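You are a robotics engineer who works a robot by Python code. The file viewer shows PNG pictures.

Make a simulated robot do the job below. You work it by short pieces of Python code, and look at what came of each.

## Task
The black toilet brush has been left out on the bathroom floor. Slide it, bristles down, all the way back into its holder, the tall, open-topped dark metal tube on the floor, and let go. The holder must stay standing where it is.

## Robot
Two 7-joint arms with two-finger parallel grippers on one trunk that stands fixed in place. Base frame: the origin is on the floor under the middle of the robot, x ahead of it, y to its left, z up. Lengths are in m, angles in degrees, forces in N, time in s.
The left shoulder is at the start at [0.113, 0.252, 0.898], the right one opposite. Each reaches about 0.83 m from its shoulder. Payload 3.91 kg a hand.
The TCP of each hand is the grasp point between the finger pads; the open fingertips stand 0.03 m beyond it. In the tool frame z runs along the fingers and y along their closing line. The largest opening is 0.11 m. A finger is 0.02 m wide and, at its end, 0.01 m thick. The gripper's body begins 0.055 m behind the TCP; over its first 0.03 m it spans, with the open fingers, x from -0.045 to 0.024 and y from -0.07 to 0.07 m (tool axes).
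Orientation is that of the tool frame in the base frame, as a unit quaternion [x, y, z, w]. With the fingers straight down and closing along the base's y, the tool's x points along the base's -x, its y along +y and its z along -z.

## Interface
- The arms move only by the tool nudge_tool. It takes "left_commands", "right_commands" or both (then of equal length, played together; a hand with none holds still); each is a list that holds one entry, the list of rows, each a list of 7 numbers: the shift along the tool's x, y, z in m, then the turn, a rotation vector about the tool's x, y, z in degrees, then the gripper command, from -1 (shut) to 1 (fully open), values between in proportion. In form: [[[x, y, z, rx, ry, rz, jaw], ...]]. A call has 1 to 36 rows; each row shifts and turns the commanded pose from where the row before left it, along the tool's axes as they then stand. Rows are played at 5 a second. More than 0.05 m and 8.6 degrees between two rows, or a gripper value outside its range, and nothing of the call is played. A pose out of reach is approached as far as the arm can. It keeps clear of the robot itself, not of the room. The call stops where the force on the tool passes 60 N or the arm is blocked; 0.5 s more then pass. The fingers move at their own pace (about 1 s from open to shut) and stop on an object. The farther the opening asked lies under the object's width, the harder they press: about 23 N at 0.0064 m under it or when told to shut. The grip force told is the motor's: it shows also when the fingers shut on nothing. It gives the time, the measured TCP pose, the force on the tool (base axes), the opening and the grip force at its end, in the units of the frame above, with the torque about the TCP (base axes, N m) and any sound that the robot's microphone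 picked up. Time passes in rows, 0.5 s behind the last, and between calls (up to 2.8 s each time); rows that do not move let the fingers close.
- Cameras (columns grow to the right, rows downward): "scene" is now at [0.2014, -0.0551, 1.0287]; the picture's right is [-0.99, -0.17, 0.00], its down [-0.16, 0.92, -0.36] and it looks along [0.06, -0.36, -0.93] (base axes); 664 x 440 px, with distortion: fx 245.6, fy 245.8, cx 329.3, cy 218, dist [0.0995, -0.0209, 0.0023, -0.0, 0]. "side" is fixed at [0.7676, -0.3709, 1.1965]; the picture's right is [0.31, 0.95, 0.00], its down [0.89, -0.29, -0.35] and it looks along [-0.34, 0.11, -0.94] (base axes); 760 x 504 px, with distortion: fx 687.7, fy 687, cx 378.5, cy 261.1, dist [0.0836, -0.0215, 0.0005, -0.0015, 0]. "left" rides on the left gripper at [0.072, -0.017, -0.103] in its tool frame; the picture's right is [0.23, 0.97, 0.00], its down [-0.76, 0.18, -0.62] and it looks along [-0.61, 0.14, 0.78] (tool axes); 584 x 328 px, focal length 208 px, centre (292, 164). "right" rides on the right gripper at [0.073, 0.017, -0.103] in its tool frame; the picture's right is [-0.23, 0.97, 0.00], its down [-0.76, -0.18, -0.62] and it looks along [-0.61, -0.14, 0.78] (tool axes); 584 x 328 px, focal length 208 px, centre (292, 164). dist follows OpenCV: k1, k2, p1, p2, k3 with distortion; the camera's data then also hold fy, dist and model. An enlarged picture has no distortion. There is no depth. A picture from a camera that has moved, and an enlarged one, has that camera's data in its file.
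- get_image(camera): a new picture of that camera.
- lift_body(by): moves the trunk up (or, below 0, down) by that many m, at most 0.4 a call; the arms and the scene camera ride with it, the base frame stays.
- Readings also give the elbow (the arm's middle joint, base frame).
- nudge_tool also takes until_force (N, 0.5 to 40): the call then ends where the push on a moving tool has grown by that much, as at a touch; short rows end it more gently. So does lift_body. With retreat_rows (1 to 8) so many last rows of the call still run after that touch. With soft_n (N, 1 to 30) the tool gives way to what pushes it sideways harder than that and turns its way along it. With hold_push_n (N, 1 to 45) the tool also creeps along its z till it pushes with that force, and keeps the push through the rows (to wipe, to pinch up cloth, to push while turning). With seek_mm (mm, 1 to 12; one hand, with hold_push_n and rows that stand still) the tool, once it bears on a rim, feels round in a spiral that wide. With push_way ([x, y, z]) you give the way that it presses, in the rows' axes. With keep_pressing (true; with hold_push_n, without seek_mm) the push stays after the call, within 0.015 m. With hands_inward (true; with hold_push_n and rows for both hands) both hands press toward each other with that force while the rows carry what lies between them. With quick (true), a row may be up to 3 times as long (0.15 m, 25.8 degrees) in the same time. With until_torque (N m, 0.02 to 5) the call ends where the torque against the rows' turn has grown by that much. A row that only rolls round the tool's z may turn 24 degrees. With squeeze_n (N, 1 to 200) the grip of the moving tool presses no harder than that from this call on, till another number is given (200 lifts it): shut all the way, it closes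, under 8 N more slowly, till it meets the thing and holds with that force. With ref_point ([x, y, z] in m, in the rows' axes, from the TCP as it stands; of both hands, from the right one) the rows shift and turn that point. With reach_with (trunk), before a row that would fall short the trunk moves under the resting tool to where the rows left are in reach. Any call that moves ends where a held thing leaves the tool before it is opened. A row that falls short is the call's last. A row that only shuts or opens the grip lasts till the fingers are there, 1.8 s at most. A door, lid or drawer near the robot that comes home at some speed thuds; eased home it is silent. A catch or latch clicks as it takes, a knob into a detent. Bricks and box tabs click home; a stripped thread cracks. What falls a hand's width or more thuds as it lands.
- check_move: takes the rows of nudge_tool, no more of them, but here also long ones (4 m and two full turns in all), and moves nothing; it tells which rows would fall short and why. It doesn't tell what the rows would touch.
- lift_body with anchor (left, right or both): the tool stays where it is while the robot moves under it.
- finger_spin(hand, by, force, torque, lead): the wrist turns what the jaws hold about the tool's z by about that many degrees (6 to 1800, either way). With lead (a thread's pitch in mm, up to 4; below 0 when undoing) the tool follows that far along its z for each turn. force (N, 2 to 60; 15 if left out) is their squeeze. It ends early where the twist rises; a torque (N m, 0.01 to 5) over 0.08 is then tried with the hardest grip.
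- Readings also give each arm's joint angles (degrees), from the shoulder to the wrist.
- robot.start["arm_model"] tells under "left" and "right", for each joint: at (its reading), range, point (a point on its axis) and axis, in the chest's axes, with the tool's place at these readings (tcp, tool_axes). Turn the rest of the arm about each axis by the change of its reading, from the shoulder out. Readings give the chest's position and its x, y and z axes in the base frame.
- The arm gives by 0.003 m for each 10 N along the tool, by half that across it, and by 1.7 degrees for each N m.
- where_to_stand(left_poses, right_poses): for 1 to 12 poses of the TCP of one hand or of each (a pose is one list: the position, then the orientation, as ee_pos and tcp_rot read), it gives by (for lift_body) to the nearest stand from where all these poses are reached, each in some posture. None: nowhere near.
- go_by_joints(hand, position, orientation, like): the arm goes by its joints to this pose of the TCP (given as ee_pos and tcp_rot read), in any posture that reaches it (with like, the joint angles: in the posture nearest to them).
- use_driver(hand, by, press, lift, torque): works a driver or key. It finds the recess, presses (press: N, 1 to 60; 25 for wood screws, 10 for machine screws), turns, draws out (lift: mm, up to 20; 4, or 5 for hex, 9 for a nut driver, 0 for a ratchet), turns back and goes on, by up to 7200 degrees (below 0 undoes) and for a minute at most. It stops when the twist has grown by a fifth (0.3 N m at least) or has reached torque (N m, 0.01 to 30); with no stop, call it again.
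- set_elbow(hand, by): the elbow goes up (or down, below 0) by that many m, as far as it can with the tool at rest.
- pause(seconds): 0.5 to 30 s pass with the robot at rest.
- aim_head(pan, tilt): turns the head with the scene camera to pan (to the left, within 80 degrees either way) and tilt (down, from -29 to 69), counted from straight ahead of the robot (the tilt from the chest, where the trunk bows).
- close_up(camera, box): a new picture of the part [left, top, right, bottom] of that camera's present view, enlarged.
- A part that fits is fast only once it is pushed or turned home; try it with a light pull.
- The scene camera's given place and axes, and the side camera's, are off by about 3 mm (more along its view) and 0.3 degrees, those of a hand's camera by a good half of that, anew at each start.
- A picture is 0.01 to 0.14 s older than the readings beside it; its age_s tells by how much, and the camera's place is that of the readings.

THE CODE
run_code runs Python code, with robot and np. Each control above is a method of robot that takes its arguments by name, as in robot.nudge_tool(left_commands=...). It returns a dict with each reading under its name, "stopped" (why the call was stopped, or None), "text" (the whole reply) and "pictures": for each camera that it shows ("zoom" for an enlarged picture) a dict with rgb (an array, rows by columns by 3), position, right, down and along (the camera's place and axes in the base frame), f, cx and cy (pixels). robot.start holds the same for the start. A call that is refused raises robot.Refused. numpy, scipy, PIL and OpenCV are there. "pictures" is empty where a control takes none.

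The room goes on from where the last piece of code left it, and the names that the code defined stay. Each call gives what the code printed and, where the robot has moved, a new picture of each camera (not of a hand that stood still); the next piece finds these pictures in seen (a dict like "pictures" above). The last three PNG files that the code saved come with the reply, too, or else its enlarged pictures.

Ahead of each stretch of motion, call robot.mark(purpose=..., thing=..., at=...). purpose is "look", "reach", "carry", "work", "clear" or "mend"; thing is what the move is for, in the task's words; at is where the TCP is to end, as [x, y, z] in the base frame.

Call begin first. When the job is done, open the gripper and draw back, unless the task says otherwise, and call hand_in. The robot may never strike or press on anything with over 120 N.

Request:
begin()

```text
The code runs in /workdir/runs/start0.
time: 0.0
left_ee_pos: [0.2973, -0.0226, 0.2881]
left_tcp_rot: [0.0, 1.0, 0.001, 0.0]
left_contact_force: [-1.0, 0.7, -0.5]
left_ft_torque: [0.0, -0.02, 0.01]
left_grip_width: 0.11
left_finger_force: 0.1
left_joint angles: [37.0, -4.5, -48.1, 78.0, -6.3, -78.5, 49.2]
left_elbow: [0.1065, 0.2033, 0.5711]
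right_ee_pos: [0.2501, -0.2659, 0.2796]
right_tcp_rot: [0.0, 1.0, 0.0, 0.0]
right_contact_force: [0.6, 0.2, 0.1]
right_ft_torque: [-0.02, 0.0, -0.01]
right_grip_width: 0.1098
right_finger_force: 0.1
right_joint angles: [11.3, -5.3, 7.2, 101.7, -1.0, -71.3, -8.5]
right_elbow: [-0.0277, -0.224, 0.5971]
trunk travel left (down, up): [-0.161, 0.353]
chest position: [0.099, -0.0, 0.9111]
chest axes: [[0.7512, 0.0, -0.66], [0.0, 1.0, 0.0], [0.66, 0.0, 0.7512]]
head pan, tilt: [-80.2, 68.8]
at 0 s; pictures: scene, right, left, side
```

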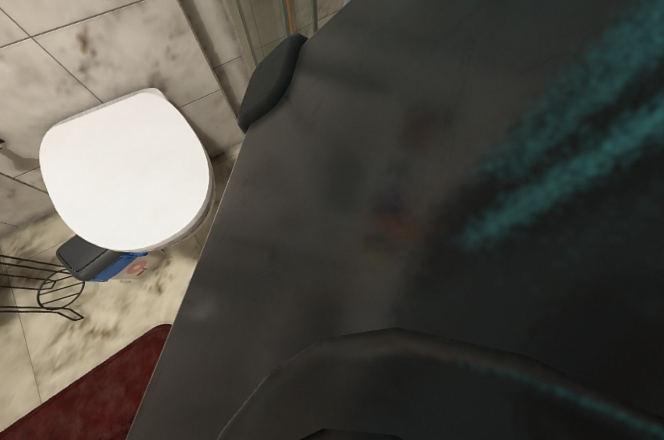

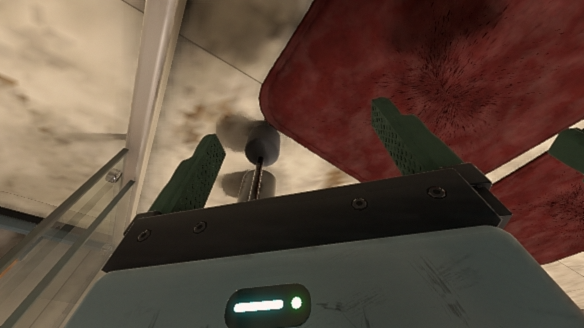

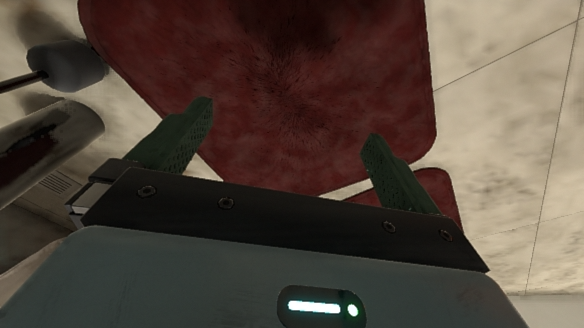

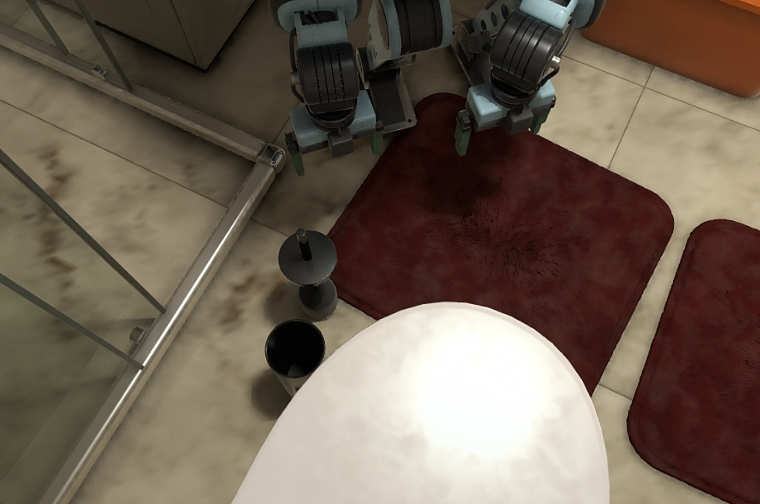

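```python
import numpy as np, json
from PIL import Image
s=robot.start
print(s.keys())
for k,v in s['pictures'].items():
    print(k,{kk:vv for kk,vv in v.items() if kk!='rgb'})
print(s['arm_model'])
z=robot.close_up(camera='side',box=[230,210,400,420])
print({kk:vv for kk,vv in z['pictures']['zoom'].items() if kk!='rgb'}, z['pictures']['zoom']['rgb'].shape)
zs=z['pictures']['zoom']
z=robot.close_up(camera='left',box=[0,10,160,220]); zl=z['pictures']['zoom']
z=robot.close_up(camera='right',box=[200,100,320,220]); zr=z['pictures']['zoom']
```

```text
dict_keys(['stopped', 'text', 'time', 'left_ee_pos', 'left_tcp_rot', 'left_contact_force', 'left_ft_torque', 'left_grip_width', 'left_finger_force', 'left_joint angles', 'left_elbow', 'right_ee_pos', 'right_tcp_rot', 'right_contact_force', 'right_ft_torque', 'right_grip_width', 'right_finger_force', 'right_joint angles', 'right_elbow', 'trunk travel left (down, up)', 'chest position', 'chest axes', 'head pan, tilt', 'pictures', 'arm_model'])
scene {'position': array([ 0.2014, -0.0551,  1.0287]), 'right': array([-0.9854, -0.17  ,  0.    ]), 'down': array([-0.1584,  0.9185, -0.3624]), 'along': array([ 0.0616, -0.3571, -0.932 ]), 'f': 245.6, 'cx': 329.3, 'cy': 218.0, 'fy': 245.8, 'dist': array([ 0.0995, -0.0209,  0.0023, -0.    ,  0.    ]), 'model': 'radial', 'age_s': 0.041}
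right {'position': array([ 0.1787, -0.2491,  0.3822]), 'right': array([2.268e-01, 9.739e-01, 1.000e-04]), 'down': array([ 0.7612, -0.1773,  0.6237]), 'along': array([ 0.6075, -0.1414, -0.7817]), 'f': 208.5, 'cx': 292.0, 'cy': 164.0, 'age_s': 0.027}
left {'position': array([ 0.2257, -0.0379,  0.3914]), 'right': array([-0.2273,  0.9738,  0.0014]), 'down': array([0.7627, 0.1771, 0.6221]), 'along': array([ 0.6055,  0.1425, -0.7829]), 'f': 208.5, 'cx': 292.0, 'cy': 164.0, 'age_s': 0.039}
side {'position': array([ 0.7676, -0.3709,  1.1965]), 'right': array([0.3141, 0.9494, 0.    ]), 'down': array([ 0.8882, -0.2939, -0.3532]), 'along': array([-0.3354,  0.111 , -0.9355]), 'f': 687.7, 'cx': 378.5, 'cy': 261.1, 'fy': 687.0, 'dist': array([ 0.0836, -0.0215,  0.0005, -0.0015,  0.    ]), 'model': 'radial', 'age_s': 0.075}
{'left': {'at': [37.03, -4.49, -48.08, 77.95, -6.3, -78.51, 49.2], 'range': [[-66.0, 170.0], [-23.0, 147.0], [-147.0, 147.0], [2.0, 144.0], [-164.0, 164.0], [-115.0, 115.0], [-172.0, 172.0]], 'point': [[0.02, 0.182, 0.0], [0.02, 0.252, 0.0], [0.0799, 0.2442, -0.0795], [0.2348, 0.2037, -0.2514], [0.3095, 0.1331, -0.2507], [0.4374, -0.0219, -0.1937], [0.4737, -0.0219, -0.2351]], 'axis': [[0.0, -1.0, 0.0], [0.7983, 0.0, 0.6022], [-0.6004, 0.0783, 0.7959], [-0.6255, -0.666, -0.4063], [-0.6126, 0.7418, -0.2729], [-0.5687, -0.6534, -0.4996], [-0.66, 0.0, 0.7513]], 'slides': [False, False, False, False, False, False, False], 'tcp': [0.5628, -0.0219, -0.3365], 'tool_axes': [[-0.7513, 0.0, -0.66], [0.0, 1.0, 0.0], [0.66, 0.0, -0.7513]]}, 'right': {'at': [11.25, -5.26, 7.16, 101.73, -1.01, -71.27, -8.48], 'range': [[-66.0, 170.0], [-23.0, 147.0], [-147.0, 147.0], [2.0, 144.0], [-164.0, 164.0], [-115.0, 115.0], [-172.0, 172.0]], 'point': [[0.02, -0.182, 0.0], [0.02, -0.252, 0.0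], [0.0394, -0.2428, -0.0975], [0.1139, -0.2252, -0.3196], [0.2156, -0.2371, -0.3101], [0.4068, -0.2664, -0.2313], [0.4431, -0.2664, -0.2726]], 'axis': [[0.0, -1.0, 0.0], [-0.9808, 0.0, -0.1951], [0.1943, 0.0917, -0.9767], [-0.1046, -0.988, -0.1135], [0.9155, -0.1402, 0.3771], [-0.1114, -0.989, -0.0973], [0.6601, -0.0005, -0.7512]], 'slides': [False, False, False, False, False, False, False], 'tcp': [0.5322, -0.2665, -0.374], 'tool_axes': [[-0.7512, 0.0004, -0.6601], [0.0006, 1.0, -0.0001], [0.6601, -0.0005, -0.7512]]}}
{'position': array([ 0.7676, -0.3709,  1.1965]), 'right': array([0.3141, 0.9494, 0.    ]), 'down': array([ 0.8882, -0.2939, -0.3532]), 'along': array([-0.3354,  0.111 , -0.9355]), 'f': 1656.3, 'cx': 531.9, 'cy': 123.1, 'age_s': 0.075} (505, 760, 3)
at 0 s; pictures: 002_zoom.png, 003_zoom.png, 004_zoom.png
```

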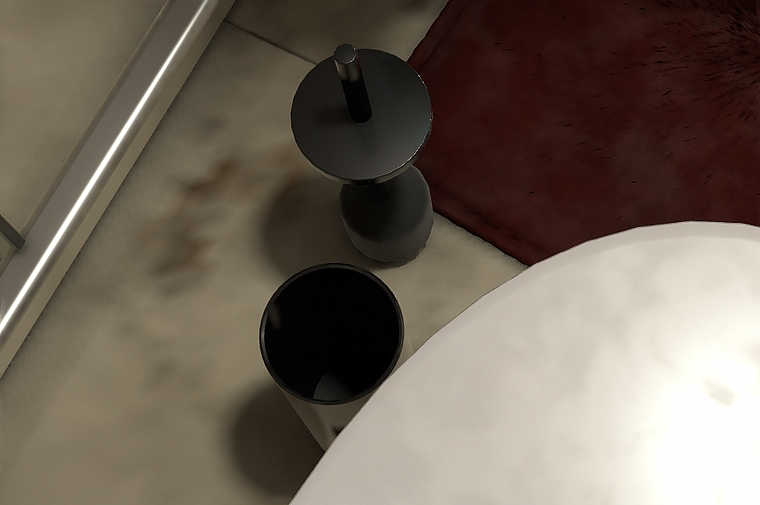

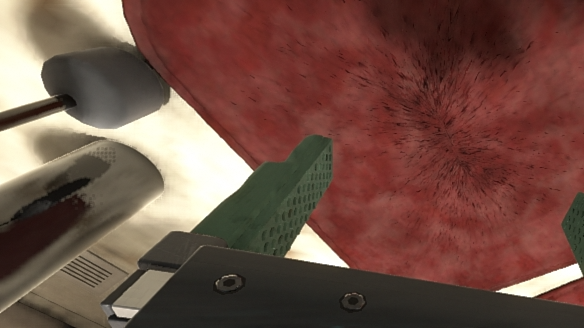

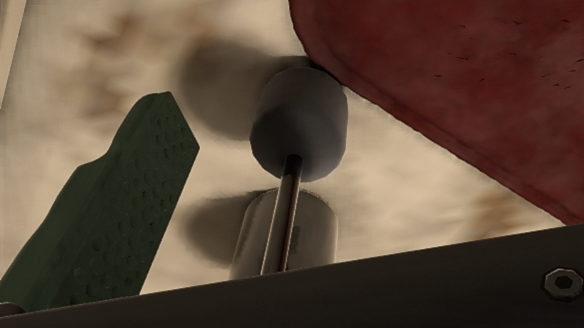

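```python
import cv2
def ray(c,u,v):
    if 'dist' in c and c.get('dist') is not None:
        K=np.array([[c['f'],0,c['cx']],[0,c.get('fy',c['f']),c['cy']],[0,0,1]])
        p=cv2.undistortPoints(np.array([[[u,v]]],float),K,np.array(c['dist'],float))[0,0]
    else:
        p=np.array([(u-c['cx'])/c['f'],(v-c['cy'])/c['f']])
    d=p[0]*c['right']+p[1]*c['down']+c['along']
    return np.array(c['position']),d/np.linalg.norm(d)
def proj(c,P):
    P=np.atleast_2d(P)-c['position']
    x=P@c['right'];y=P@c['down'];z=P@c['along']
    if 'dist' in c and c.get('dist') is not None:
        K=np.array([[c['f'],0,c['cx']],[0,c.get('fy',c['f']),c['cy']],[0,0,1]])
        return cv2.projectPoints(np.c_[x,y,z],np.zeros(3),np.zeros(3),K,np.array(c['dist'],float))[0][:,0]
    return np.c_[c['cx']+c['f']*x/z,c['cy']+c['f']*y/z]
def onz(c,u,v,z):
    o,d=ray(c,u,v); return o+d*(z-o[2])/d[2]
def tri(rs):
    A=np.zeros((3,3));b=np.zeros(3)
    for o,d in rs:
        M=np.eye(3)-np.outer(d,d);A+=M;b+=M@o
    P=np.linalg.solve(A,b)
    return P,[np.linalg.norm(np.cross(P-o,d)) for o,d in rs]
np.set_printoptions(precision=4,suppress=True)
print('stem base',tri([ray(zl,68,101),ray(zr,294,160),ray(zs,381,192)]))
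def bright(p,name,g=0.5):
    Image.fromarray((255*(p['rgb']/255.)**g).astype(np.uint8)).save(name)
zs1=robot.close_up(camera='side',box=[260,220,360,325])['pictures']['zoom']; bright(zs1,'a.png')
zs2=robot.close_up(camera='side',box=[250,310,350,410])['pictures']['zoom']; bright(zs2,'b.png')
```

```text
stem base (array([ 0.3852, -0.3557,  0.0852]), [np.float64(0.0006606037800151264), np.float64(0.0012784017504823032), np.float64(0.0008582894629116567)])
at 0 s; pictures: a.png, b.png
```

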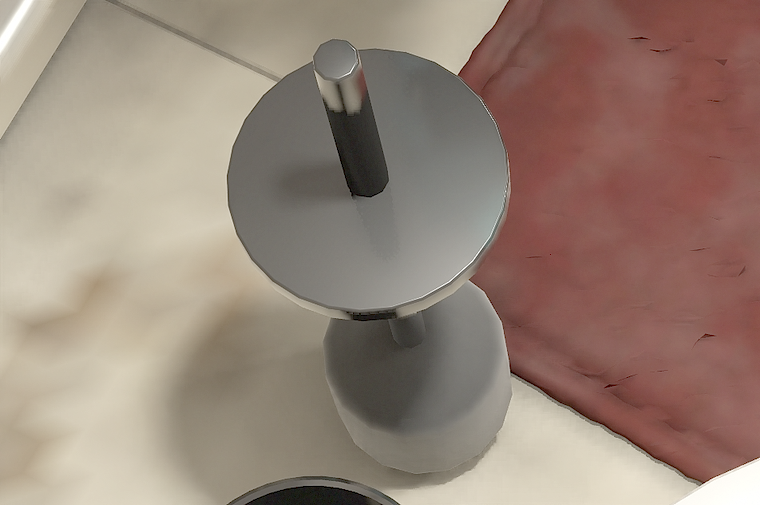

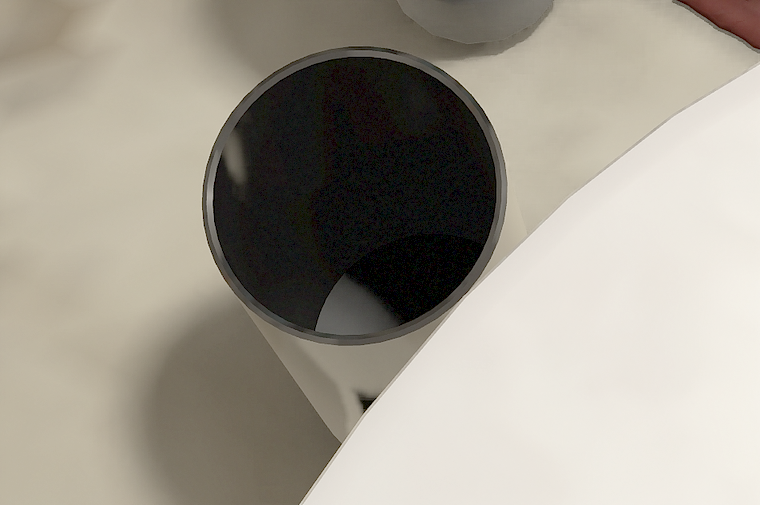

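```python
robot.mark(purpose='look',thing='toilet brush and holder',at=list(s['right_ee_pos']))
r=robot.aim_head(pan=-30,tilt=40)
print(r['text'])
for k,v in r['pictures'].items():
    print(k,{kk:vv for kk,vv in v.items() if kk!='rgb'})
```

```text
time: 1.6
left_ee_pos: [0.2973, -0.0226, 0.2881]
left_tcp_rot: [0.0, 1.0, 0.001, 0.0]
left_contact_force: [0.9, -0.1, -0.2]
left_ft_torque: [0.0, -0.02, -0.01]
left_grip_width: 0.11
left_finger_force: 0.2
left_joint angles: [37.0, -4.5, -48.1, 78.0, -6.3, -78.5, 49.2]
left_elbow: [0.1065, 0.2033, 0.5711]
right_ee_pos: [0.2501, -0.2659, 0.2796]
right_tcp_rot: [0.0, 1.0, 0.0, 0.0]
right_contact_force: [-0.1, -0.6, -0.2]
right_ft_torque: [0.0, -0.02, 0.02]
right_grip_width: 0.1098
right_finger_force: 0.2
right_joint angles: [11.3, -5.3, 7.2, 101.7, -1.0, -71.3, -8.5]
right_elbow: [-0.0277, -0.224, 0.5971]
trunk travel left (down, up): [-0.161, 0.353]
chest position: [0.099, -0.0, 0.9111]
chest axes: [[0.7512, 0.0, -0.66], [0.0, 1.0, 0.0], [0.66, 0.0, 0.7512]]
head pan, tilt: [-30.0, 40.0]
at 2 s; pictures: scene, side
```

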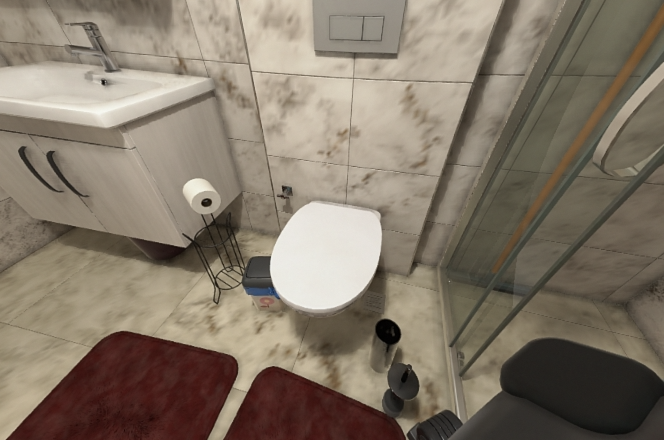

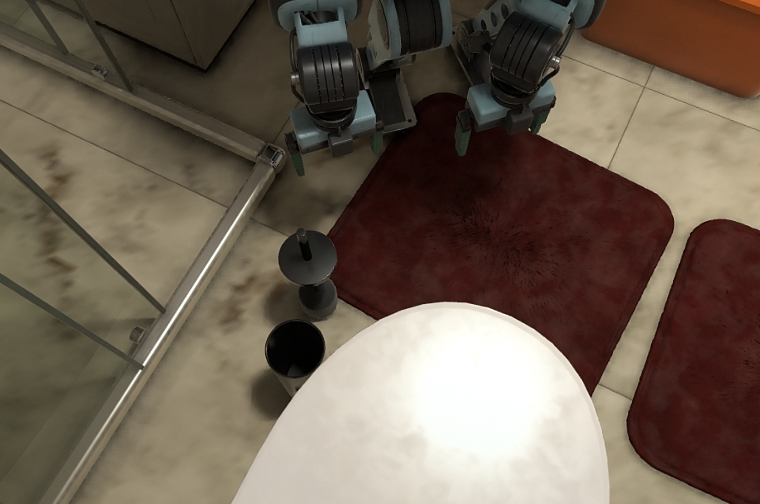

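```python
sc=seen['scene'];print({kk:vv for kk,vv in sc.items() if kk!='rgb'})
zc1=robot.close_up(camera='scene',box=[365,352,440,425])['pictures']['zoom']; bright(zc1,'a.png',0.6)
zc2=robot.close_up(camera='scene',box=[350,308,425,381])['pictures']['zoom']; bright(zc2,'b.png',0.6)
zc3=robot.close_up(camera='scene',box=[300,200,600,440])['pictures']['zoom']; bright(zc3,'c.png',0.7)
for v in (zc1,zc2,zs1,zs2):print({kk:vv for kk,vv in v.items() if kk!='rgb'})
```

```text
{'position': array([ 0.2656, -0.0425,  1.0649]), 'right': array([-0.4999, -0.8661,  0.    ]), 'down': array([-0.5561,  0.321 , -0.7666]), 'along': array([ 0.6639, -0.3832, -0.6421]), 'f': 245.6, 'cx': 329.3, 'cy': 218.0, 'fy': 245.8, 'dist': array([ 0.0995, -0.0209,  0.0023, -0.    ,  0.    ]), 'model': 'radial', 'age_s': 0.027}
{'position': array([ 0.2656, -0.0425,  1.0649]), 'right': array([-0.4999, -0.8661,  0.    ]), 'down': array([-0.5561,  0.321 , -0.7666]), 'along': array([ 0.6639, -0.3832, -0.6421]), 'f': 1619.1, 'cx': -128.7, 'cy': -844.1, 'age_s': 0.027}
{'position': array([ 0.2656, -0.0425,  1.0649]), 'right': array([-0.4999, -0.8661,  0.    ]), 'down': array([-0.5561,  0.321 , -0.7666]), 'along': array([ 0.6639, -0.3832, -0.6421]), 'f': 1570.8, 'cx': -29.6, 'cy': -559.3, 'age_s': 0.027}
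{'position': array([ 0.7676, -0.3709,  1.1965]), 'right': array([0.3141, 0.9494, 0.    ]), 'down': array([ 0.8882, -0.2939, -0.3532]), 'along': array([-0.3354,  0.111 , -0.9355]), 'f': 3303.4, 'cx': 707.9, 'cy': 197.3, 'age_s': 0.075}
{'position': array([ 0.7676, -0.3709,  1.1965]), 'right': array([0.3141, 0.9494, 0.    ]), 'down': array([ 0.8882, -0.2939, -0.3532]), 'along': array([-0.3354,  0.111 , -0.9355]), 'f': 3483.8, 'cx': 775.7, 'cy': -247.2, 'age_s': 0.075}
at 2 s; pictures: a.png, b.png, c.png
```

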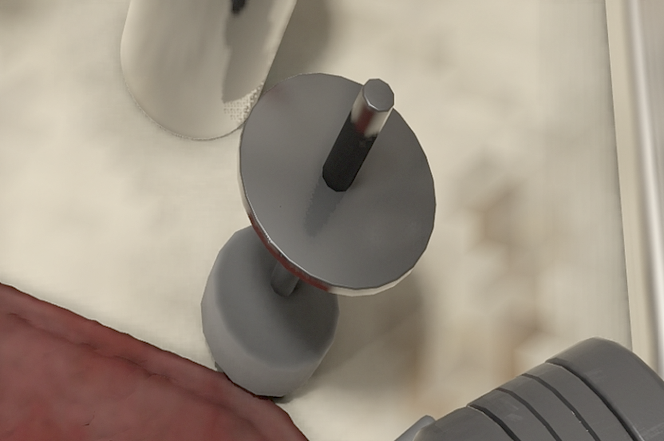

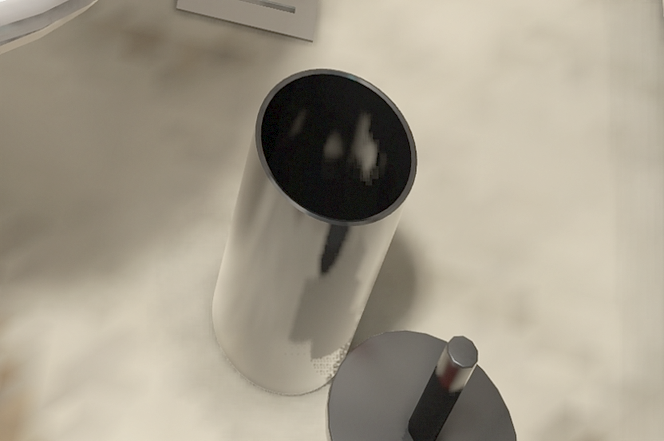

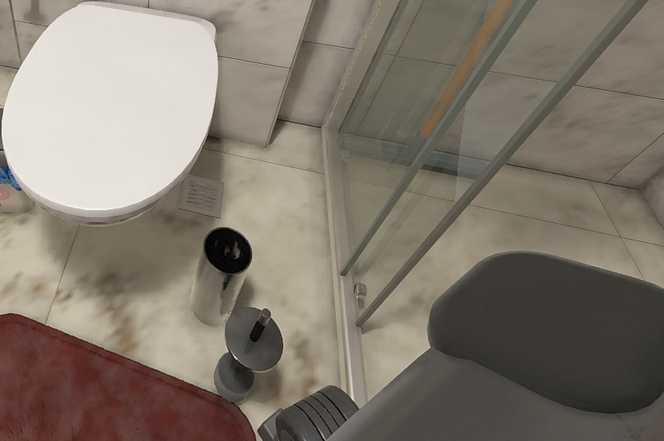

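```python
from scipy.optimize import least_squares
print('top',tri([ray(zs1,336,59),ray(zc1,378,95)]))
print('top',tri([ray(zs1,336,59),ray(zc2,462,352)]))
print('handle base',tri([ray(zs1,368,179),ray(zc1,338,176)]))
print('stem base',tri([ray(zs1,408,333),ray(zc1,284,283),ray(zl,68,101),ray(zr,294,160)]))
def fitc(obs,x0):
    def f(x):
        return [np.linalg.norm(onz(c,u,v,x[2])[:2]-x[:2])-x[3] for c,pts in obs for u,v in pts]
    r=least_squares(f,x0);return r.x,np.array(f(r.x))
rim=[(zs2,[(203,197),(355,46),(507,192),(356,345),(245,302),(250,88),(463,90)]),(zc2,[(256,133),(322,69),(417,160),(351,225),(281,190),(390,98)])]
print('rim outer',fitc(rim,[.52,-.41,.25,.04]))
rimi=[(zs2,[(214,197),(355,56),(497,192),(356,334)]),(zc2,[(261,133),(324,74),(412,160),(350,220)])]
print('rim inner',fitc(rimi,[.52,-.41,.25,.04]))
lid=[(zs1,[(227,180),(509,178),(375,48),(365,311),(268,275),(470,268)]),(zc1,[(240,150),(312,73),(436,205),(362,289),(272,244),(410,125)])]
print('lid',fitc(lid,[.385,-.355,.25,.04]))
# holder base
print(onz(zc2,213,320,0),onz(zc2,290,396,0),onz(zc2,235,370,0))
print('bristle bottom', onz(zs1,430,474,0.0), onz(zc1,265,397,0))
for c,(u,v),(u2,v2) in [(zs1,(324,368),(508,335)),(zc1,(202,300),(339,325)),(zs1,(313,59),(359,59)),(zr,(250,138),(345,150)),(zl,(80,50),(100,128))]:
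    z=0.34 if u==313 else 0.06
    print(onz(c,u,v,z),onz(c,u2,v2,z),np.linalg.norm(onz(c,u,v,z)-onz(c,u2,v2,z)))
# shower rail & toilet
sd=seen['side']
for p in [(280,165),(150,370),(70,500)]:print('rail',onz(sd,*p,0.03))
for p in [(440,302),(380,322),(325,362),(285,410),(240,495),(520,320),(590,400)]:print('toilet',onz(sd,*p,0.42),onz(sd,*p,0.46))
for p in [(100,210),(160,190),(195,150),(215,100),(30,195),(3,130)]:print('toilet sc',onz(zc3,*p,0.42),onz(zc3,*p,0.46))
```

```text
top (array([ 0.3886, -0.3552,  0.3402]), [np.float64(0.0005957855752902232), np.float64(0.0005957855752903128)])
top (array([ 0.3885, -0.3552,  0.3401]), [np.float64(0.0005979178300254668), np.float64(0.0005979178300254635)])
handle base (array([ 0.3887, -0.3556,  0.2471]), [np.float64(0.00011952972340805992), np.float64(0.00011952972340805904)])
stem base (array([ 0.3865, -0.3566,  0.0856]), [np.float64(0.0017970176810971255), np.float64(0.004325364000410251), np.float64(0.00076739173050088), np.float64(0.002556960614685213)])
rim outer (array([ 0.514 , -0.4105,  0.2443,  0.0421]), array([ 0.0002,  0.0004,  0.0002,  0.0004,  0.0001,  0.0011, -0.0005,
        0.0006, -0.0003, -0.0009, -0.0001, -0.0007, -0.0005]))
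rim inner (array([ 0.5141, -0.4101,  0.244 ,  0.0394]), array([ 0.0003,  0.0003, -0.0003,  0.0001,  0.0003, -0.0002, -0.0003,
       -0.0002]))
lid (array([ 0.3887, -0.3552,  0.2476,  0.0432]), array([ 0.0006, -0.0003,  0.0004, -0.0001,  0.0002, -0.    ,  0.0001,
       -0.0001, -0.0006, -0.0002,  0.0002, -0.0001]))
[ 0.5394 -0.3778  0.    ] [ 0.4808 -0.3924  0.    ] [ 0.5093 -0.3722  0.    ]
bristle bottom [ 0.4113 -0.3628  0.    ] [ 0.3661 -0.3436  0.    ]
[ 0.3791 -0.3882  0.06  ] [ 0.388  -0.3215  0.06  ] 0.06728301458660414
[ 0.4089 -0.3254  0.06  ] [ 0.3647 -0.38    0.06  ] 0.07026117015450074
[ 0.3861 -0.3618  0.34  ] [ 0.3901 -0.3495  0.34  ] 0.012954001657758715
[ 0.3773 -0.3867  0.06  ] [ 0.402  -0.3258  0.06  ] 0.06572956915509526
[ 0.3474 -0.3512  0.06  ] [ 0.4216 -0.364   0.06  ] 0.07520916978538793
rail [ 0.1042 -0.3491  0.03  ]
rail [ 0.4151 -0.6612  0.03  ]
rail [ 0.578  -0.8171  0.03  ]
toilet [ 0.561  -0.2261  0.42  ] [ 0.5716 -0.2336  0.46  ]
toilet [ 0.562 -0.301  0.42 ] [ 0.5725 -0.3046  0.46  ]
toilet [ 0.587  -0.3754  0.42  ] [ 0.5963 -0.3751  0.46  ]
toilet [ 0.6245 -0.4327  0.42  ] [ 0.6318 -0.4295  0.46  ]
toilet [ 0.6944 -0.5007  0.42  ] [ 0.6982 -0.494   0.46  ]
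toilet [ 0.6107 -0.1452  0.42  ] [ 0.6188 -0.1569  0.46  ]
toilet [ 0.7198 -0.1074  0.42  ] [ 0.7223 -0.121   0.46  ]
toilet sc [ 0.5996 -0.2081  0.42  ] [ 0.5788 -0.1979  0.46  ]
toilet sc [ 0.583  -0.3023  0.42  ] [ 0.5633 -0.2862  0.46  ]
toilet sc [ 0.6153 -0.3927  0.42  ] [ 0.5937 -0.371   0.46  ]
toilet sc [ 0.6849 -0.4904  0.42  ] [ 0.6589 -0.4627  0.46  ]
toilet sc [ 0.6734 -0.1289  0.42  ] [ 0.6481 -0.1236  0.46  ]
toilet sc [ 0.8109 -0.136   0.42  ] [ 0.7771 -0.1302  0.46  ]
at 2 s; pictures: none, as the robot has not moved
```

```python
from scipy.spatial.transform import Rotation as Rot, Slerp
R0=Rot.from_quat([0,1,0,0])
def ori(yaw,pitch): return Rot.from_euler('z',yaw,degrees=True)*Rot.from_euler('y',-pitch,degrees=True)*R0
def rows_from(p,R,poses):
    rows=[];p=np.array(p,float)
    for q,Q,j in poses:
        q=np.array(q,float)
        rows.append([*map(float,R.inv().apply(q-p)),*map(float,(R.inv()*Q).as_rotvec(degrees=True)),float(j)])
        p,R=q,Q
    return rows
B=np.array([0.388,-0.3553]);H=np.array([0.514,-0.4103])
p0=np.array(r['right_ee_pos']);Rr=Rot.from_quat(r['right_tcp_rot'])
print(ori(0,30).apply([0,0,1]))
for yaw in (-20,0):
  for pitch in (0,20,30,40,50):
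    Q=ori(yaw,pitch)
    W=[[*B,0.305],[*B,0.45],[*(B+0.15*(H-B)),0.575],[*H,0.575],[*H,0.45],[*H,0.31]]
    c=robot.check_move(right_commands=[rows_from(p0,Rr,[(w,Q,1) for w in W])])
    w=robot.where_to_stand(right_poses=[[*map(float,w),*map(float,Q.as_quat())] for w in W])
    print(yaw,pitch,c['text'],'|',w['text'])
```

```text
[ 0.5    0.    -0.866]
-20 0 every row is in reach | by: -0.1
-20 20 every row is in reach | by: 0.0
-20 30 every row is in reach | by: 0.0
-20 40 every row is in reach | by: 0.0
-20 50 every row is in reach | by: 0.0
0 0 every row is in reach | by: -0.1
0 20 every row is in reach | by: 0.0
0 30 every row is in reach | by: 0.0
0 40 every row is in reach | by: 0.0
0 50 every row is in reach | by: 0.0
at 2 s; pictures: scene, side
```

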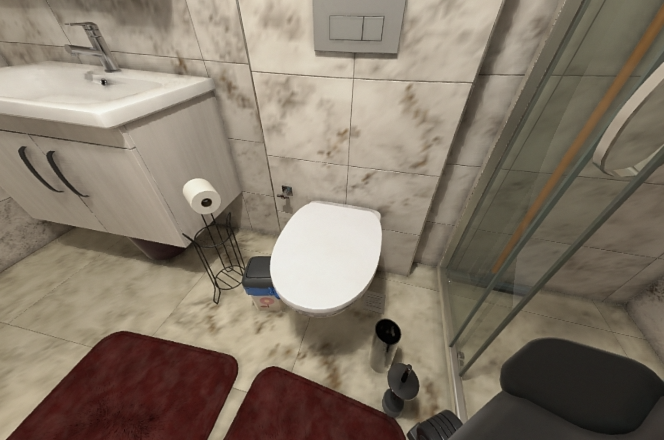

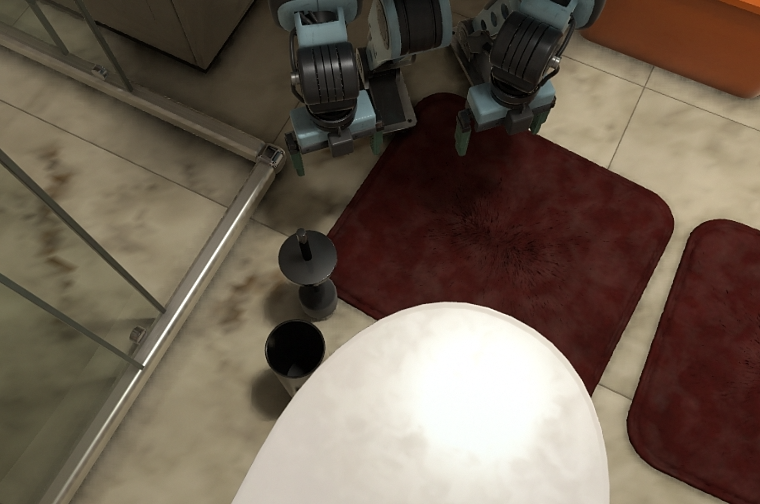

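```python
am=s['arm_model']['right']
def fk(q,cp=np.array(r['chest position']),ca=np.array(r['chest axes'])):
    R=np.eye(3);t=np.zeros(3);pts=[]
    for i in range(7):
        a=np.array(am['axis'][i]);p=np.array(am['point'][i])
        pts.append(R@p+t)
        Ri=Rot.from_rotvec(a*np.radians(q[i]-am['at'][i])).as_matrix()
        t=R@(p-Ri@p)+t;R=R@Ri
    tcp=R@np.array(am['tcp'])+t;T=R@np.array(am['tool_axes']).T
    C=ca.T
    return C@tcp+cp,Rot.from_matrix(C@T),[C@p+cp for p in pts]
rg=np.array(am['range'])
def ik(p,Q,q0):
    def f(q):
        a,b,_=fk(q);return np.r_[(a-p)*1000,(b.inv()*Q).as_rotvec(degrees=True)*3,(q-q0)*0.02]
    return least_squares(f,np.clip(q0,rg[:,0]+.1,rg[:,1]-.1),bounds=(rg[:,0],rg[:,1])).x
for yaw,pitch in [(-20,20),(-20,30),(-20,40),(-20,50)]:
    q=np.array(am['at']);Q=ori(yaw,pitch);print(yaw,pitch)
    for w in W:
        q=ik(np.array(w),Q,q);print('  ',np.round(q),fk(q)[2][3])
# toilet outline by two cameras
tp_s=[(440,302),(410,306),(380,322),(325,362),(285,410),(240,495)]
tp_c=[(100,210),(130,205),(160,190),(195,150),(215,100)]
for z in (0.42,0.43,0.44):
    print(z,[onz(sd,*p,z)[:2] for p in tp_s]);print(z,[onz(zc3,*p,z)[:2] for p in tp_c])
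print('glass',tri([ray(sd,165,312),ray(zc3,360,326)]),tri([ray(sd,141,368),ray(zc3,344,275)]),onz(sd,131,91,0.04))
```

```text
-20 20
   [ 25.  -4.  18.  96.   1. -59.   2.] [ 0.0464 -0.2385  0.5709]
   [ 23.  -4.  18. 124.   1. -86.   2.] [ 0.0384 -0.2386  0.5727]
   [  36.    1.   20.  138.    3. -113.    3.] [ 0.1131 -0.2688  0.5642]
   [  53.    8.   20.  116.    3. -109.    1.] [ 0.2097 -0.3058  0.5823]
   [ 46.   5.  19. 101.   3. -87.   1.] [ 0.1668 -0.2883  0.5699]
   [ 47.   4.  19.  74.   2. -60.   0.] [ 0.1733 -0.2866  0.5709]
-20 30
   [ 21.  -6.  18.  96.   0. -45.   1.] [ 0.0255 -0.2273  0.5766]
   [ 18.  -7.  18. 126.   1. -72.   1.] [ 0.0085 -0.2229  0.5822]
   [  30.   -2.   20.  141.    2. -100.    2.] [ 0.075  -0.2518  0.566 ]
   [ 48.   5.  20. 120.   3. -98.   1.] [ 0.1792 -0.2931  0.5727]
   [ 41.   2.  20. 105.   2. -75.   1.] [ 0.1377 -0.2754  0.5654]
   [ 42.   2.  20.  76.   2. -48.  -0.] [ 0.1483 -0.2758  0.5663]
-20 40
   [ 18.  -8.  19.  94.   1. -30.  -0.] [ 0.0111 -0.217   0.5819]
   [ 13.  -9.  18. 125.   1. -56.  -0.] [-0.0163 -0.2066  0.5936]
   [ 23.  -5.  20. 143.   1. -84.   0.] [ 0.0365 -0.2306  0.5736]
   [ 42.   3.  21. 124.   2. -86.   0.] [ 0.1477 -0.2777  0.5664]
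   [ 36.  -0.  21. 106.   2. -61.  -0.] [ 0.1114 -0.2616  0.5639]
   [ 39.   1.  20.  77.   2. -35.  -1.] [ 0.1291 -0.2664  0.5644]
-20 50
   [ 17.  -9.  19.  91.   2. -15.  -2.] [ 0.0033 -0.2118  0.5852]
   [  9. -12.  18. 123.   2. -40.  -2.] [-0.0346 -0.1935  0.6044]
   [ 17.  -9.  19. 143.   1. -67.  -1.] [ 0.0018 -0.2093  0.5861]
   [ 37.  -0.  22. 125.   2. -71.  -1.] [ 0.1171 -0.2614  0.5639]
   [ 32.  -2.  21. 106.   2. -47.  -1.] [ 0.0894 -0.2493  0.5646]
   [ 37.  -0.  20.  75.   3. -20.  -2.] [ 0.1164 -0.2611  0.5639]
0.42 [array([ 0.561 , -0.2261]), array([ 0.5546, -0.2613]), array([ 0.562, -0.301]), array([ 0.587 , -0.3754]), array([ 0.6245, -0.4327]), array([ 0.6944, -0.5007])]
0.42 [array([ 0.5996, -0.2081]), array([ 0.5845, -0.2502]), array([ 0.583 , -0.3023]), array([ 0.6153, -0.3927]), array([ 0.6849, -0.4904])]
0.43 [array([ 0.5637, -0.228 ]), array([ 0.5573, -0.2627]), array([ 0.5646, -0.3019]), array([ 0.5893, -0.3753]), array([ 0.6263, -0.4319]), array([ 0.6954, -0.4991])]
0.43 [array([ 0.5944, -0.2056]), array([ 0.5796, -0.247 ]), array([ 0.5781, -0.2983]), array([ 0.6099, -0.3873]), array([ 0.6784, -0.4835])]
0.44 [array([ 0.5663, -0.2298]), array([ 0.56  , -0.2641]), array([ 0.5673, -0.3028]), array([ 0.5916, -0.3752]), array([ 0.6281, -0.4311]), array([ 0.6963, -0.4974])]
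0.44 [array([ 0.5892, -0.203 ]), array([ 0.5746, -0.2437]), array([ 0.5732, -0.2943]), array([ 0.6045, -0.3819]), array([ 0.6719, -0.4765])]
glass (array([ 0.3319, -0.6122,  0.0583]), [np.float64(0.0019708855713320575), np.float64(0.0019708855713323706)]) (array([ 0.4122, -0.6705,  0.0481]), [np.float64(0.0005210421079790578), np.float64(0.0005210421079788454)]) [-0.1355 -0.5799  0.04  ]
at 2 s; pictures: none, as the robot has not moved
```

```python
Q=ori(-20,30)
G=np.array([*B,0.302])
def ss(t): return t*t*(3-2*t)
def bez(P,t):
    P=[np.array(p,float) for p in P]
    while len(P)>1:P=[(1-t)*a+t*b for a,b in zip(P[:-1],P[1:])]
    return P[0]
n=11
sl=Slerp([0,1],Rot.concatenate([Rr,Q]))
poses=[(bez([p0,[0.315,-0.328,0.325],G],ss(i/n)),sl(ss(min(1,i/(n-2)))),1-0.9*ss(min(1,i/(n-2)))) for i in range(1,n+1)]
rows=rows_from(p0,Rr,poses)
print(robot.check_move(right_commands=[rows])['text'])
robot.mark(purpose='reach',thing='black toilet brush',at=list(map(float,G)))
r=robot.nudge_tool(right_commands=[rows]);print(r['text'])
```

```text
every row is in reach
time: 4.2
left_ee_pos: [0.2974, -0.0226, 0.2881]
left_tcp_rot: [0.0, 1.0, 0.001, 0.0]
left_contact_force: [-0.5, 0.7, -0.4]
left_ft_torque: [-0.04, -0.03, -0.07]
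left_grip_width: 0.11
left_finger_force: 0.2
left_joint angles: [37.0, -4.5, -48.1, 77.8, -6.3, -78.4, 49.2]
left_elbow: [0.1065, 0.2033, 0.5711]
right_ee_pos: [0.389, -0.3559, 0.3007]
right_tcp_rot: [0.168, 0.952, -0.045, 0.253]
right_contact_force: [-0.7, 0.5, 0.3]
right_ft_torque: [0.03, 0.02, 0.02]
right_grip_width: 0.0626
right_finger_force: 0.0
right_joint angles: [20.9, -3.3, 15.5, 95.0, -0.3, -44.7, 5.1]
right_elbow: [0.0241, -0.2393, 0.5765]
right joints allow a turn about the tool's z of: [20.0, -320.0]
trunk travel left (down, up): [-0.161, 0.353]
chest position: [0.0968, 0.0007, 0.9113]
chest axes: [[0.7516, 0.0, -0.6597], [0.0, 1.0, 0.0], [0.6597, 0.0, 0.7516]]
head pan, tilt: [-30.0, 39.9]
at 4 s; pictures: scene, right, side
```

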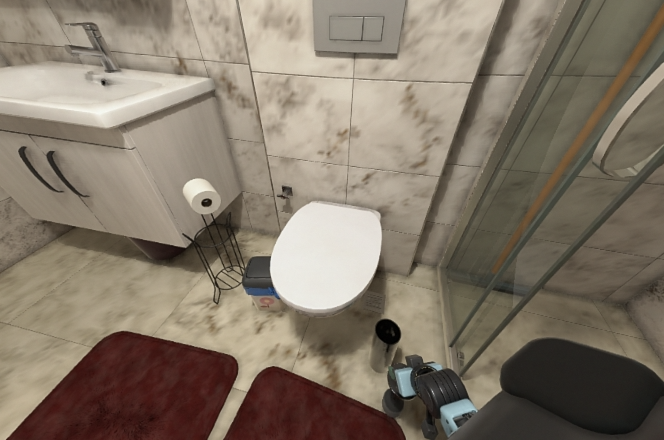

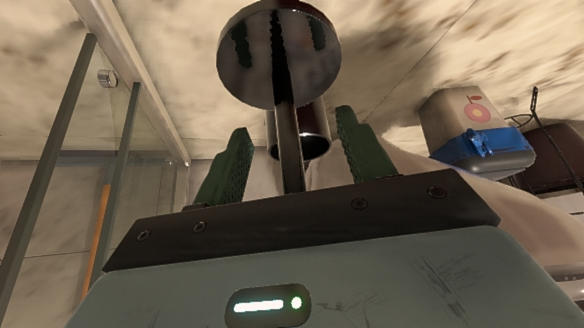

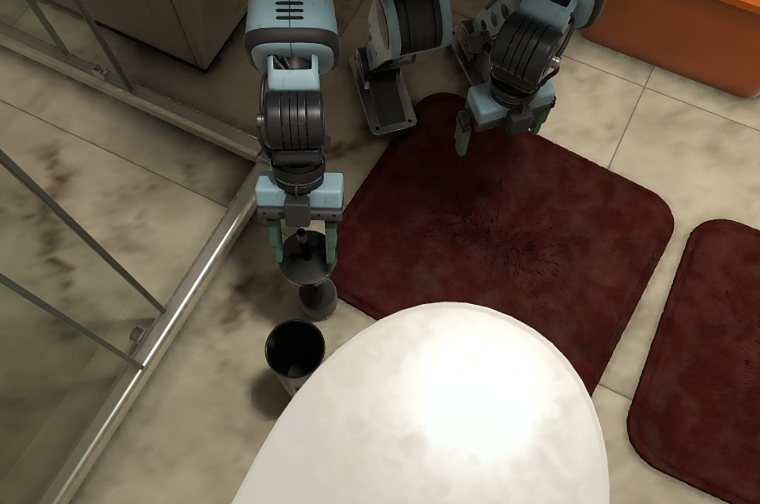

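```python
def circ(c,z,rad,n=48):
    a=np.linspace(0,2*np.pi,n,endpoint=False);return np.c_[c[0]+rad*np.cos(a),c[1]+rad*np.sin(a),np.full(n,z)]
def overlay(c,sets,name,g=0.6,k=2):
    im=cv2.resize((255*(c['rgb']/255.)**g).astype(np.uint8),None,fx=k,fy=k,interpolation=cv2.INTER_CUBIC)
    for P,col in sets:
        for u,v in proj(c,P): cv2.circle(im,(int(round(u*k)),int(round(v*k))),2,col,-1)
    Image.fromarray(im).save(name)
tcp=np.array(r['right_ee_pos'])
sets=[(circ(B,0.2475,0.0432),(255,0,0)),(circ(B,0.2475,0.0068,12),(255,0,0)),(circ(B,0.34,0.0068,12),(255,0,0)),(circ(H,0.244,0.042),(0,255,0)),(tcp,(255,255,0))]
zr2=robot.close_up(camera='right',box=[180,0,410,210])['pictures']['zoom']
overlay(zr2,sets,'a.png')
zs3=robot.close_up(camera='side',box=[245,195,365,325])['pictures']['zoom']
overlay(zs3,sets,'b.png')
```

```text
at 4 s; pictures: a.png, b.png
```

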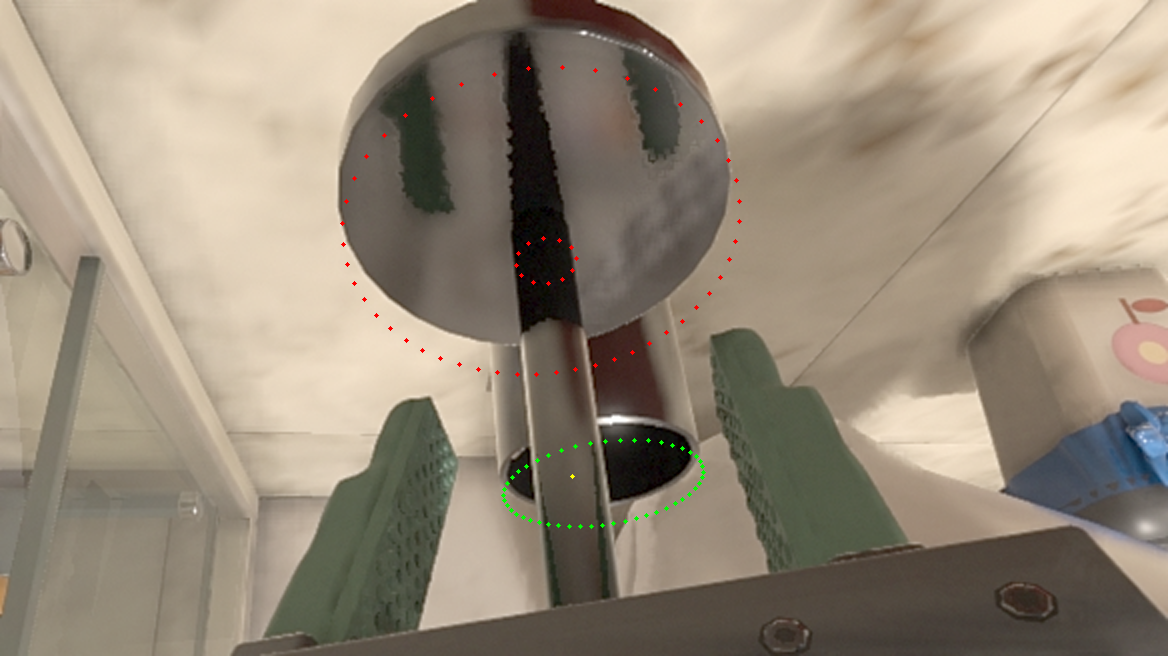

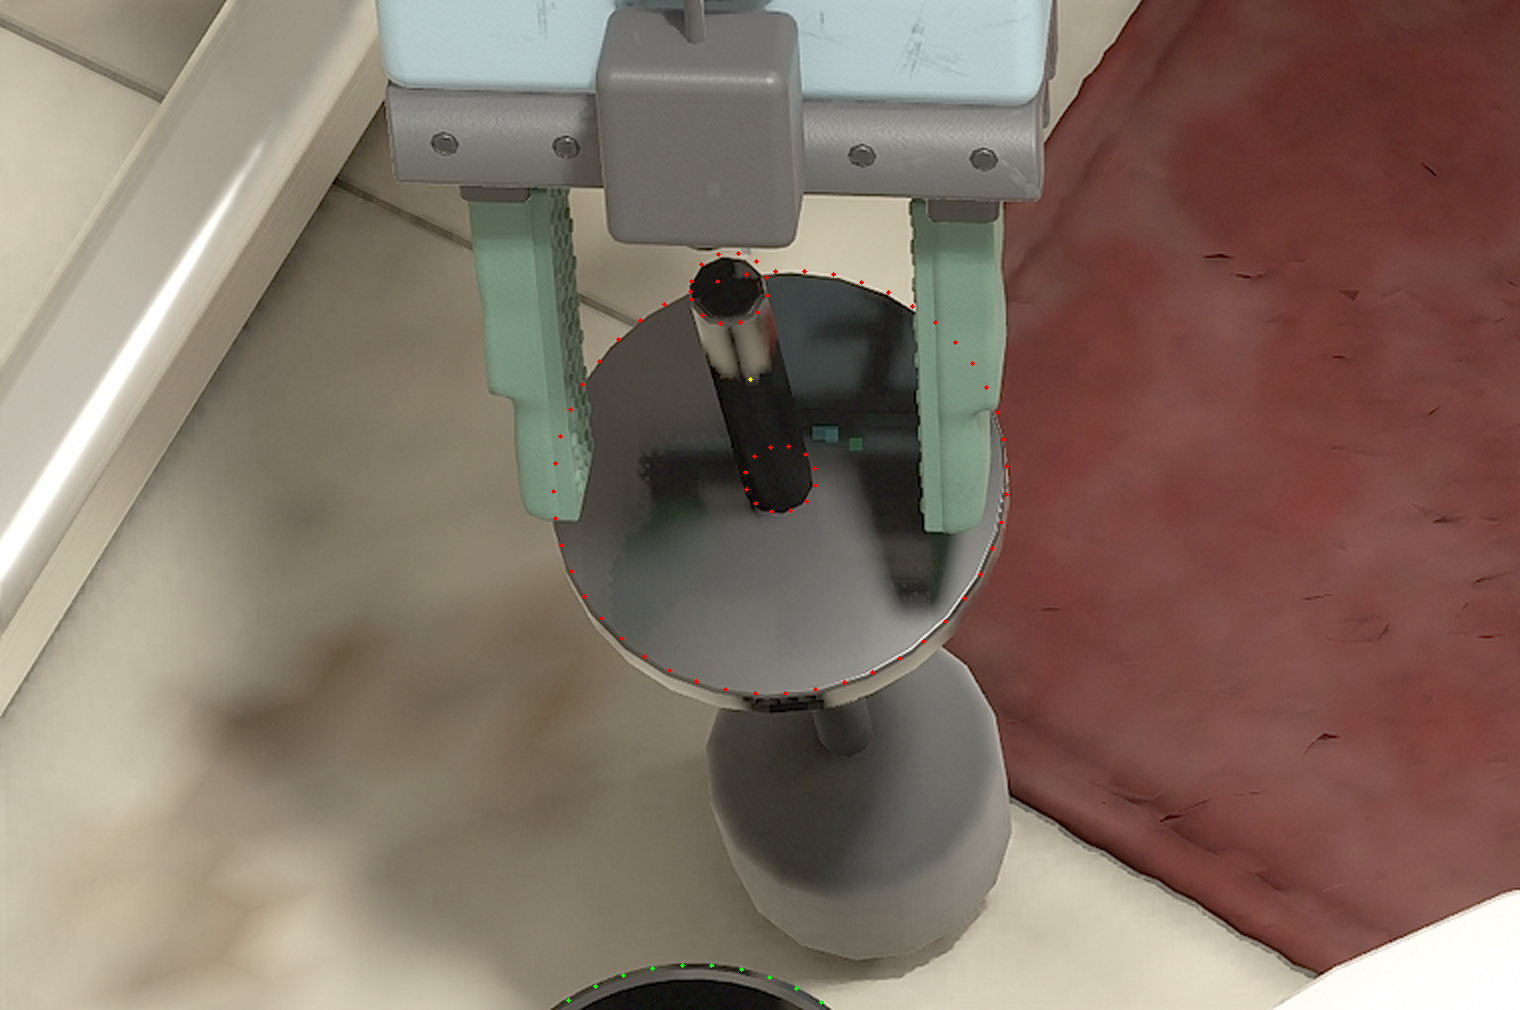

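```python
h=lambda L:[(u/2,v/2) for u,v in L]
lid_r=(zr2,h([(340,200),(540,27),(731,170),(500,344),(650,311),(385,298),(660,60),(400,78)]))
rim_r=(zr2,h([(499,470),(630,416),(699,447),(625,503),(680,480),(515,494)]))
print('lid',fitc([lid[0],lid_r],[.385,-.355,.25,.04]))
print('rim',fitc([rim[0],rim_r],[.51,-.41,.25,.04]))
print('stem', tri([ray(zs1,408,333),ray(zl,68,101),ray(zr,294,160)]), tri([ray(zl,68,101),ray(zr,294,160)]))
print((Q.inv()*Rot.from_quat(r['right_tcp_rot'])).as_rotvec(degrees=True))
# finger tip check in side picture
Rm=Rot.from_quat(r['right_tcp_rot'])
for sy in (-1,1): print(2*proj(zs3,tcp+Rm.apply([-0.007,sy*0.0313,0.03])))
print(2*proj(zs3,tcp+Rm.apply([-0.045,0,-0.055])))
```

```text
lid (array([ 0.3859, -0.355 ,  0.2397,  0.0431]), array([ 0.0012, -0.    ,  0.0011,  0.    ,  0.0005,  0.    , -0.0008,
       -0.0003,  0.0003, -0.001 ,  0.    , -0.0001, -0.0003, -0.0007]))
rim (array([ 0.5119, -0.4103,  0.2354,  0.0427]), array([ 0.0007,  0.0005, -0.0005,  0.0001,  0.0003,  0.0015, -0.001 ,
       -0.0005,  0.0001,  0.0002,  0.0003,  0.0006, -0.0022]))
stem (array([ 0.3849, -0.3553,  0.0857]), [np.float64(0.0007297300623071305), np.float64(0.0006398493855488441), np.float64(0.0010880044762356339)]) (array([ 0.3841, -0.3539,  0.0872]), [np.float64(0.0006392113429112802), np.float64(0.0006392113429114627)])
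[0.0464 0.2278 0.0035]
[[584.64   526.1233]]
[[924.7836 535.7655]]
[[703.3715 286.6854]]
at 4 s; pictures: none, as the robot has not moved
```

```python
B=np.array([0.3859,-0.355]);H=np.array([0.5119,-0.4103]);ZR=0.2354
robot.mark(purpose='reach',thing='black toilet brush',at=list(map(float,G)))
r=robot.nudge_tool(right_commands=[[[0,0,0,0,0,0,-1]]]);print(r['text'])
sets=[(circ(B,0.2397,0.0432),(255,0,0)),(circ(H,ZR,0.0427),(0,255,0)),(np.array(r['right_ee_pos']),(255,255,0))]
zr3=robot.close_up(camera='right',box=[180,0,410,210])['pictures']['zoom']
overlay(zr3,sets,'a.png')
zs4=robot.close_up(camera='side',box=[245,195,365,325])['pictures']['zoom']
overlay(zs4,sets+[(circ(B,0.075,0.034),(0,255,255)),(circ(B,0.015,0.034),(0,0,255))],'b.png')
```

```text
time: 4.9
left_ee_pos: [0.2973, -0.0226, 0.2881]
left_tcp_rot: [0.0, 1.0, 0.001, 0.0]
left_contact_force: [0.3, 1.0, -0.5]
left_mean force: [0.16, 0.07, 0.24]
left_ft_torque: [-0.02, 0.0, -0.02]
left_grip_width: 0.11
left_finger_force: 0.0
left_joint angles: [37.0, -4.5, -48.1, 77.8, -6.3, -78.4, 49.2]
left_elbow: [0.1065, 0.2033, 0.5711]
right_ee_pos: [0.3888, -0.356, 0.301]
right_tcp_rot: [0.168, 0.951, -0.046, 0.254]
right_contact_force: [-0.8, 0.2, 0.0]
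right_mean force: [0.09, -0.08, 0.07]
right_ft_torque: [0.01, -0.01, 0.01]
right_grip_width: 0.013
right_finger_force: 23.2
right_joint angles: [20.9, -3.3, 15.5, 95.0, -0.2, -44.8, 5.1]
right_elbow: [0.0241, -0.2393, 0.5765]
right joints allow a turn about the tool's z of: [20.0, -320.0]
trunk travel left (down, up): [-0.161, 0.353]
chest position: [0.0967, 0.0007, 0.9113]
chest axes: [[0.7516, 0.0, -0.6596], [0.0, 1.0, 0.0], [0.6596, 0.0, 0.7516]]
head pan, tilt: [-30.0, 39.9]
at 5 s; pictures: scene, right, side, a.png, b.png
```

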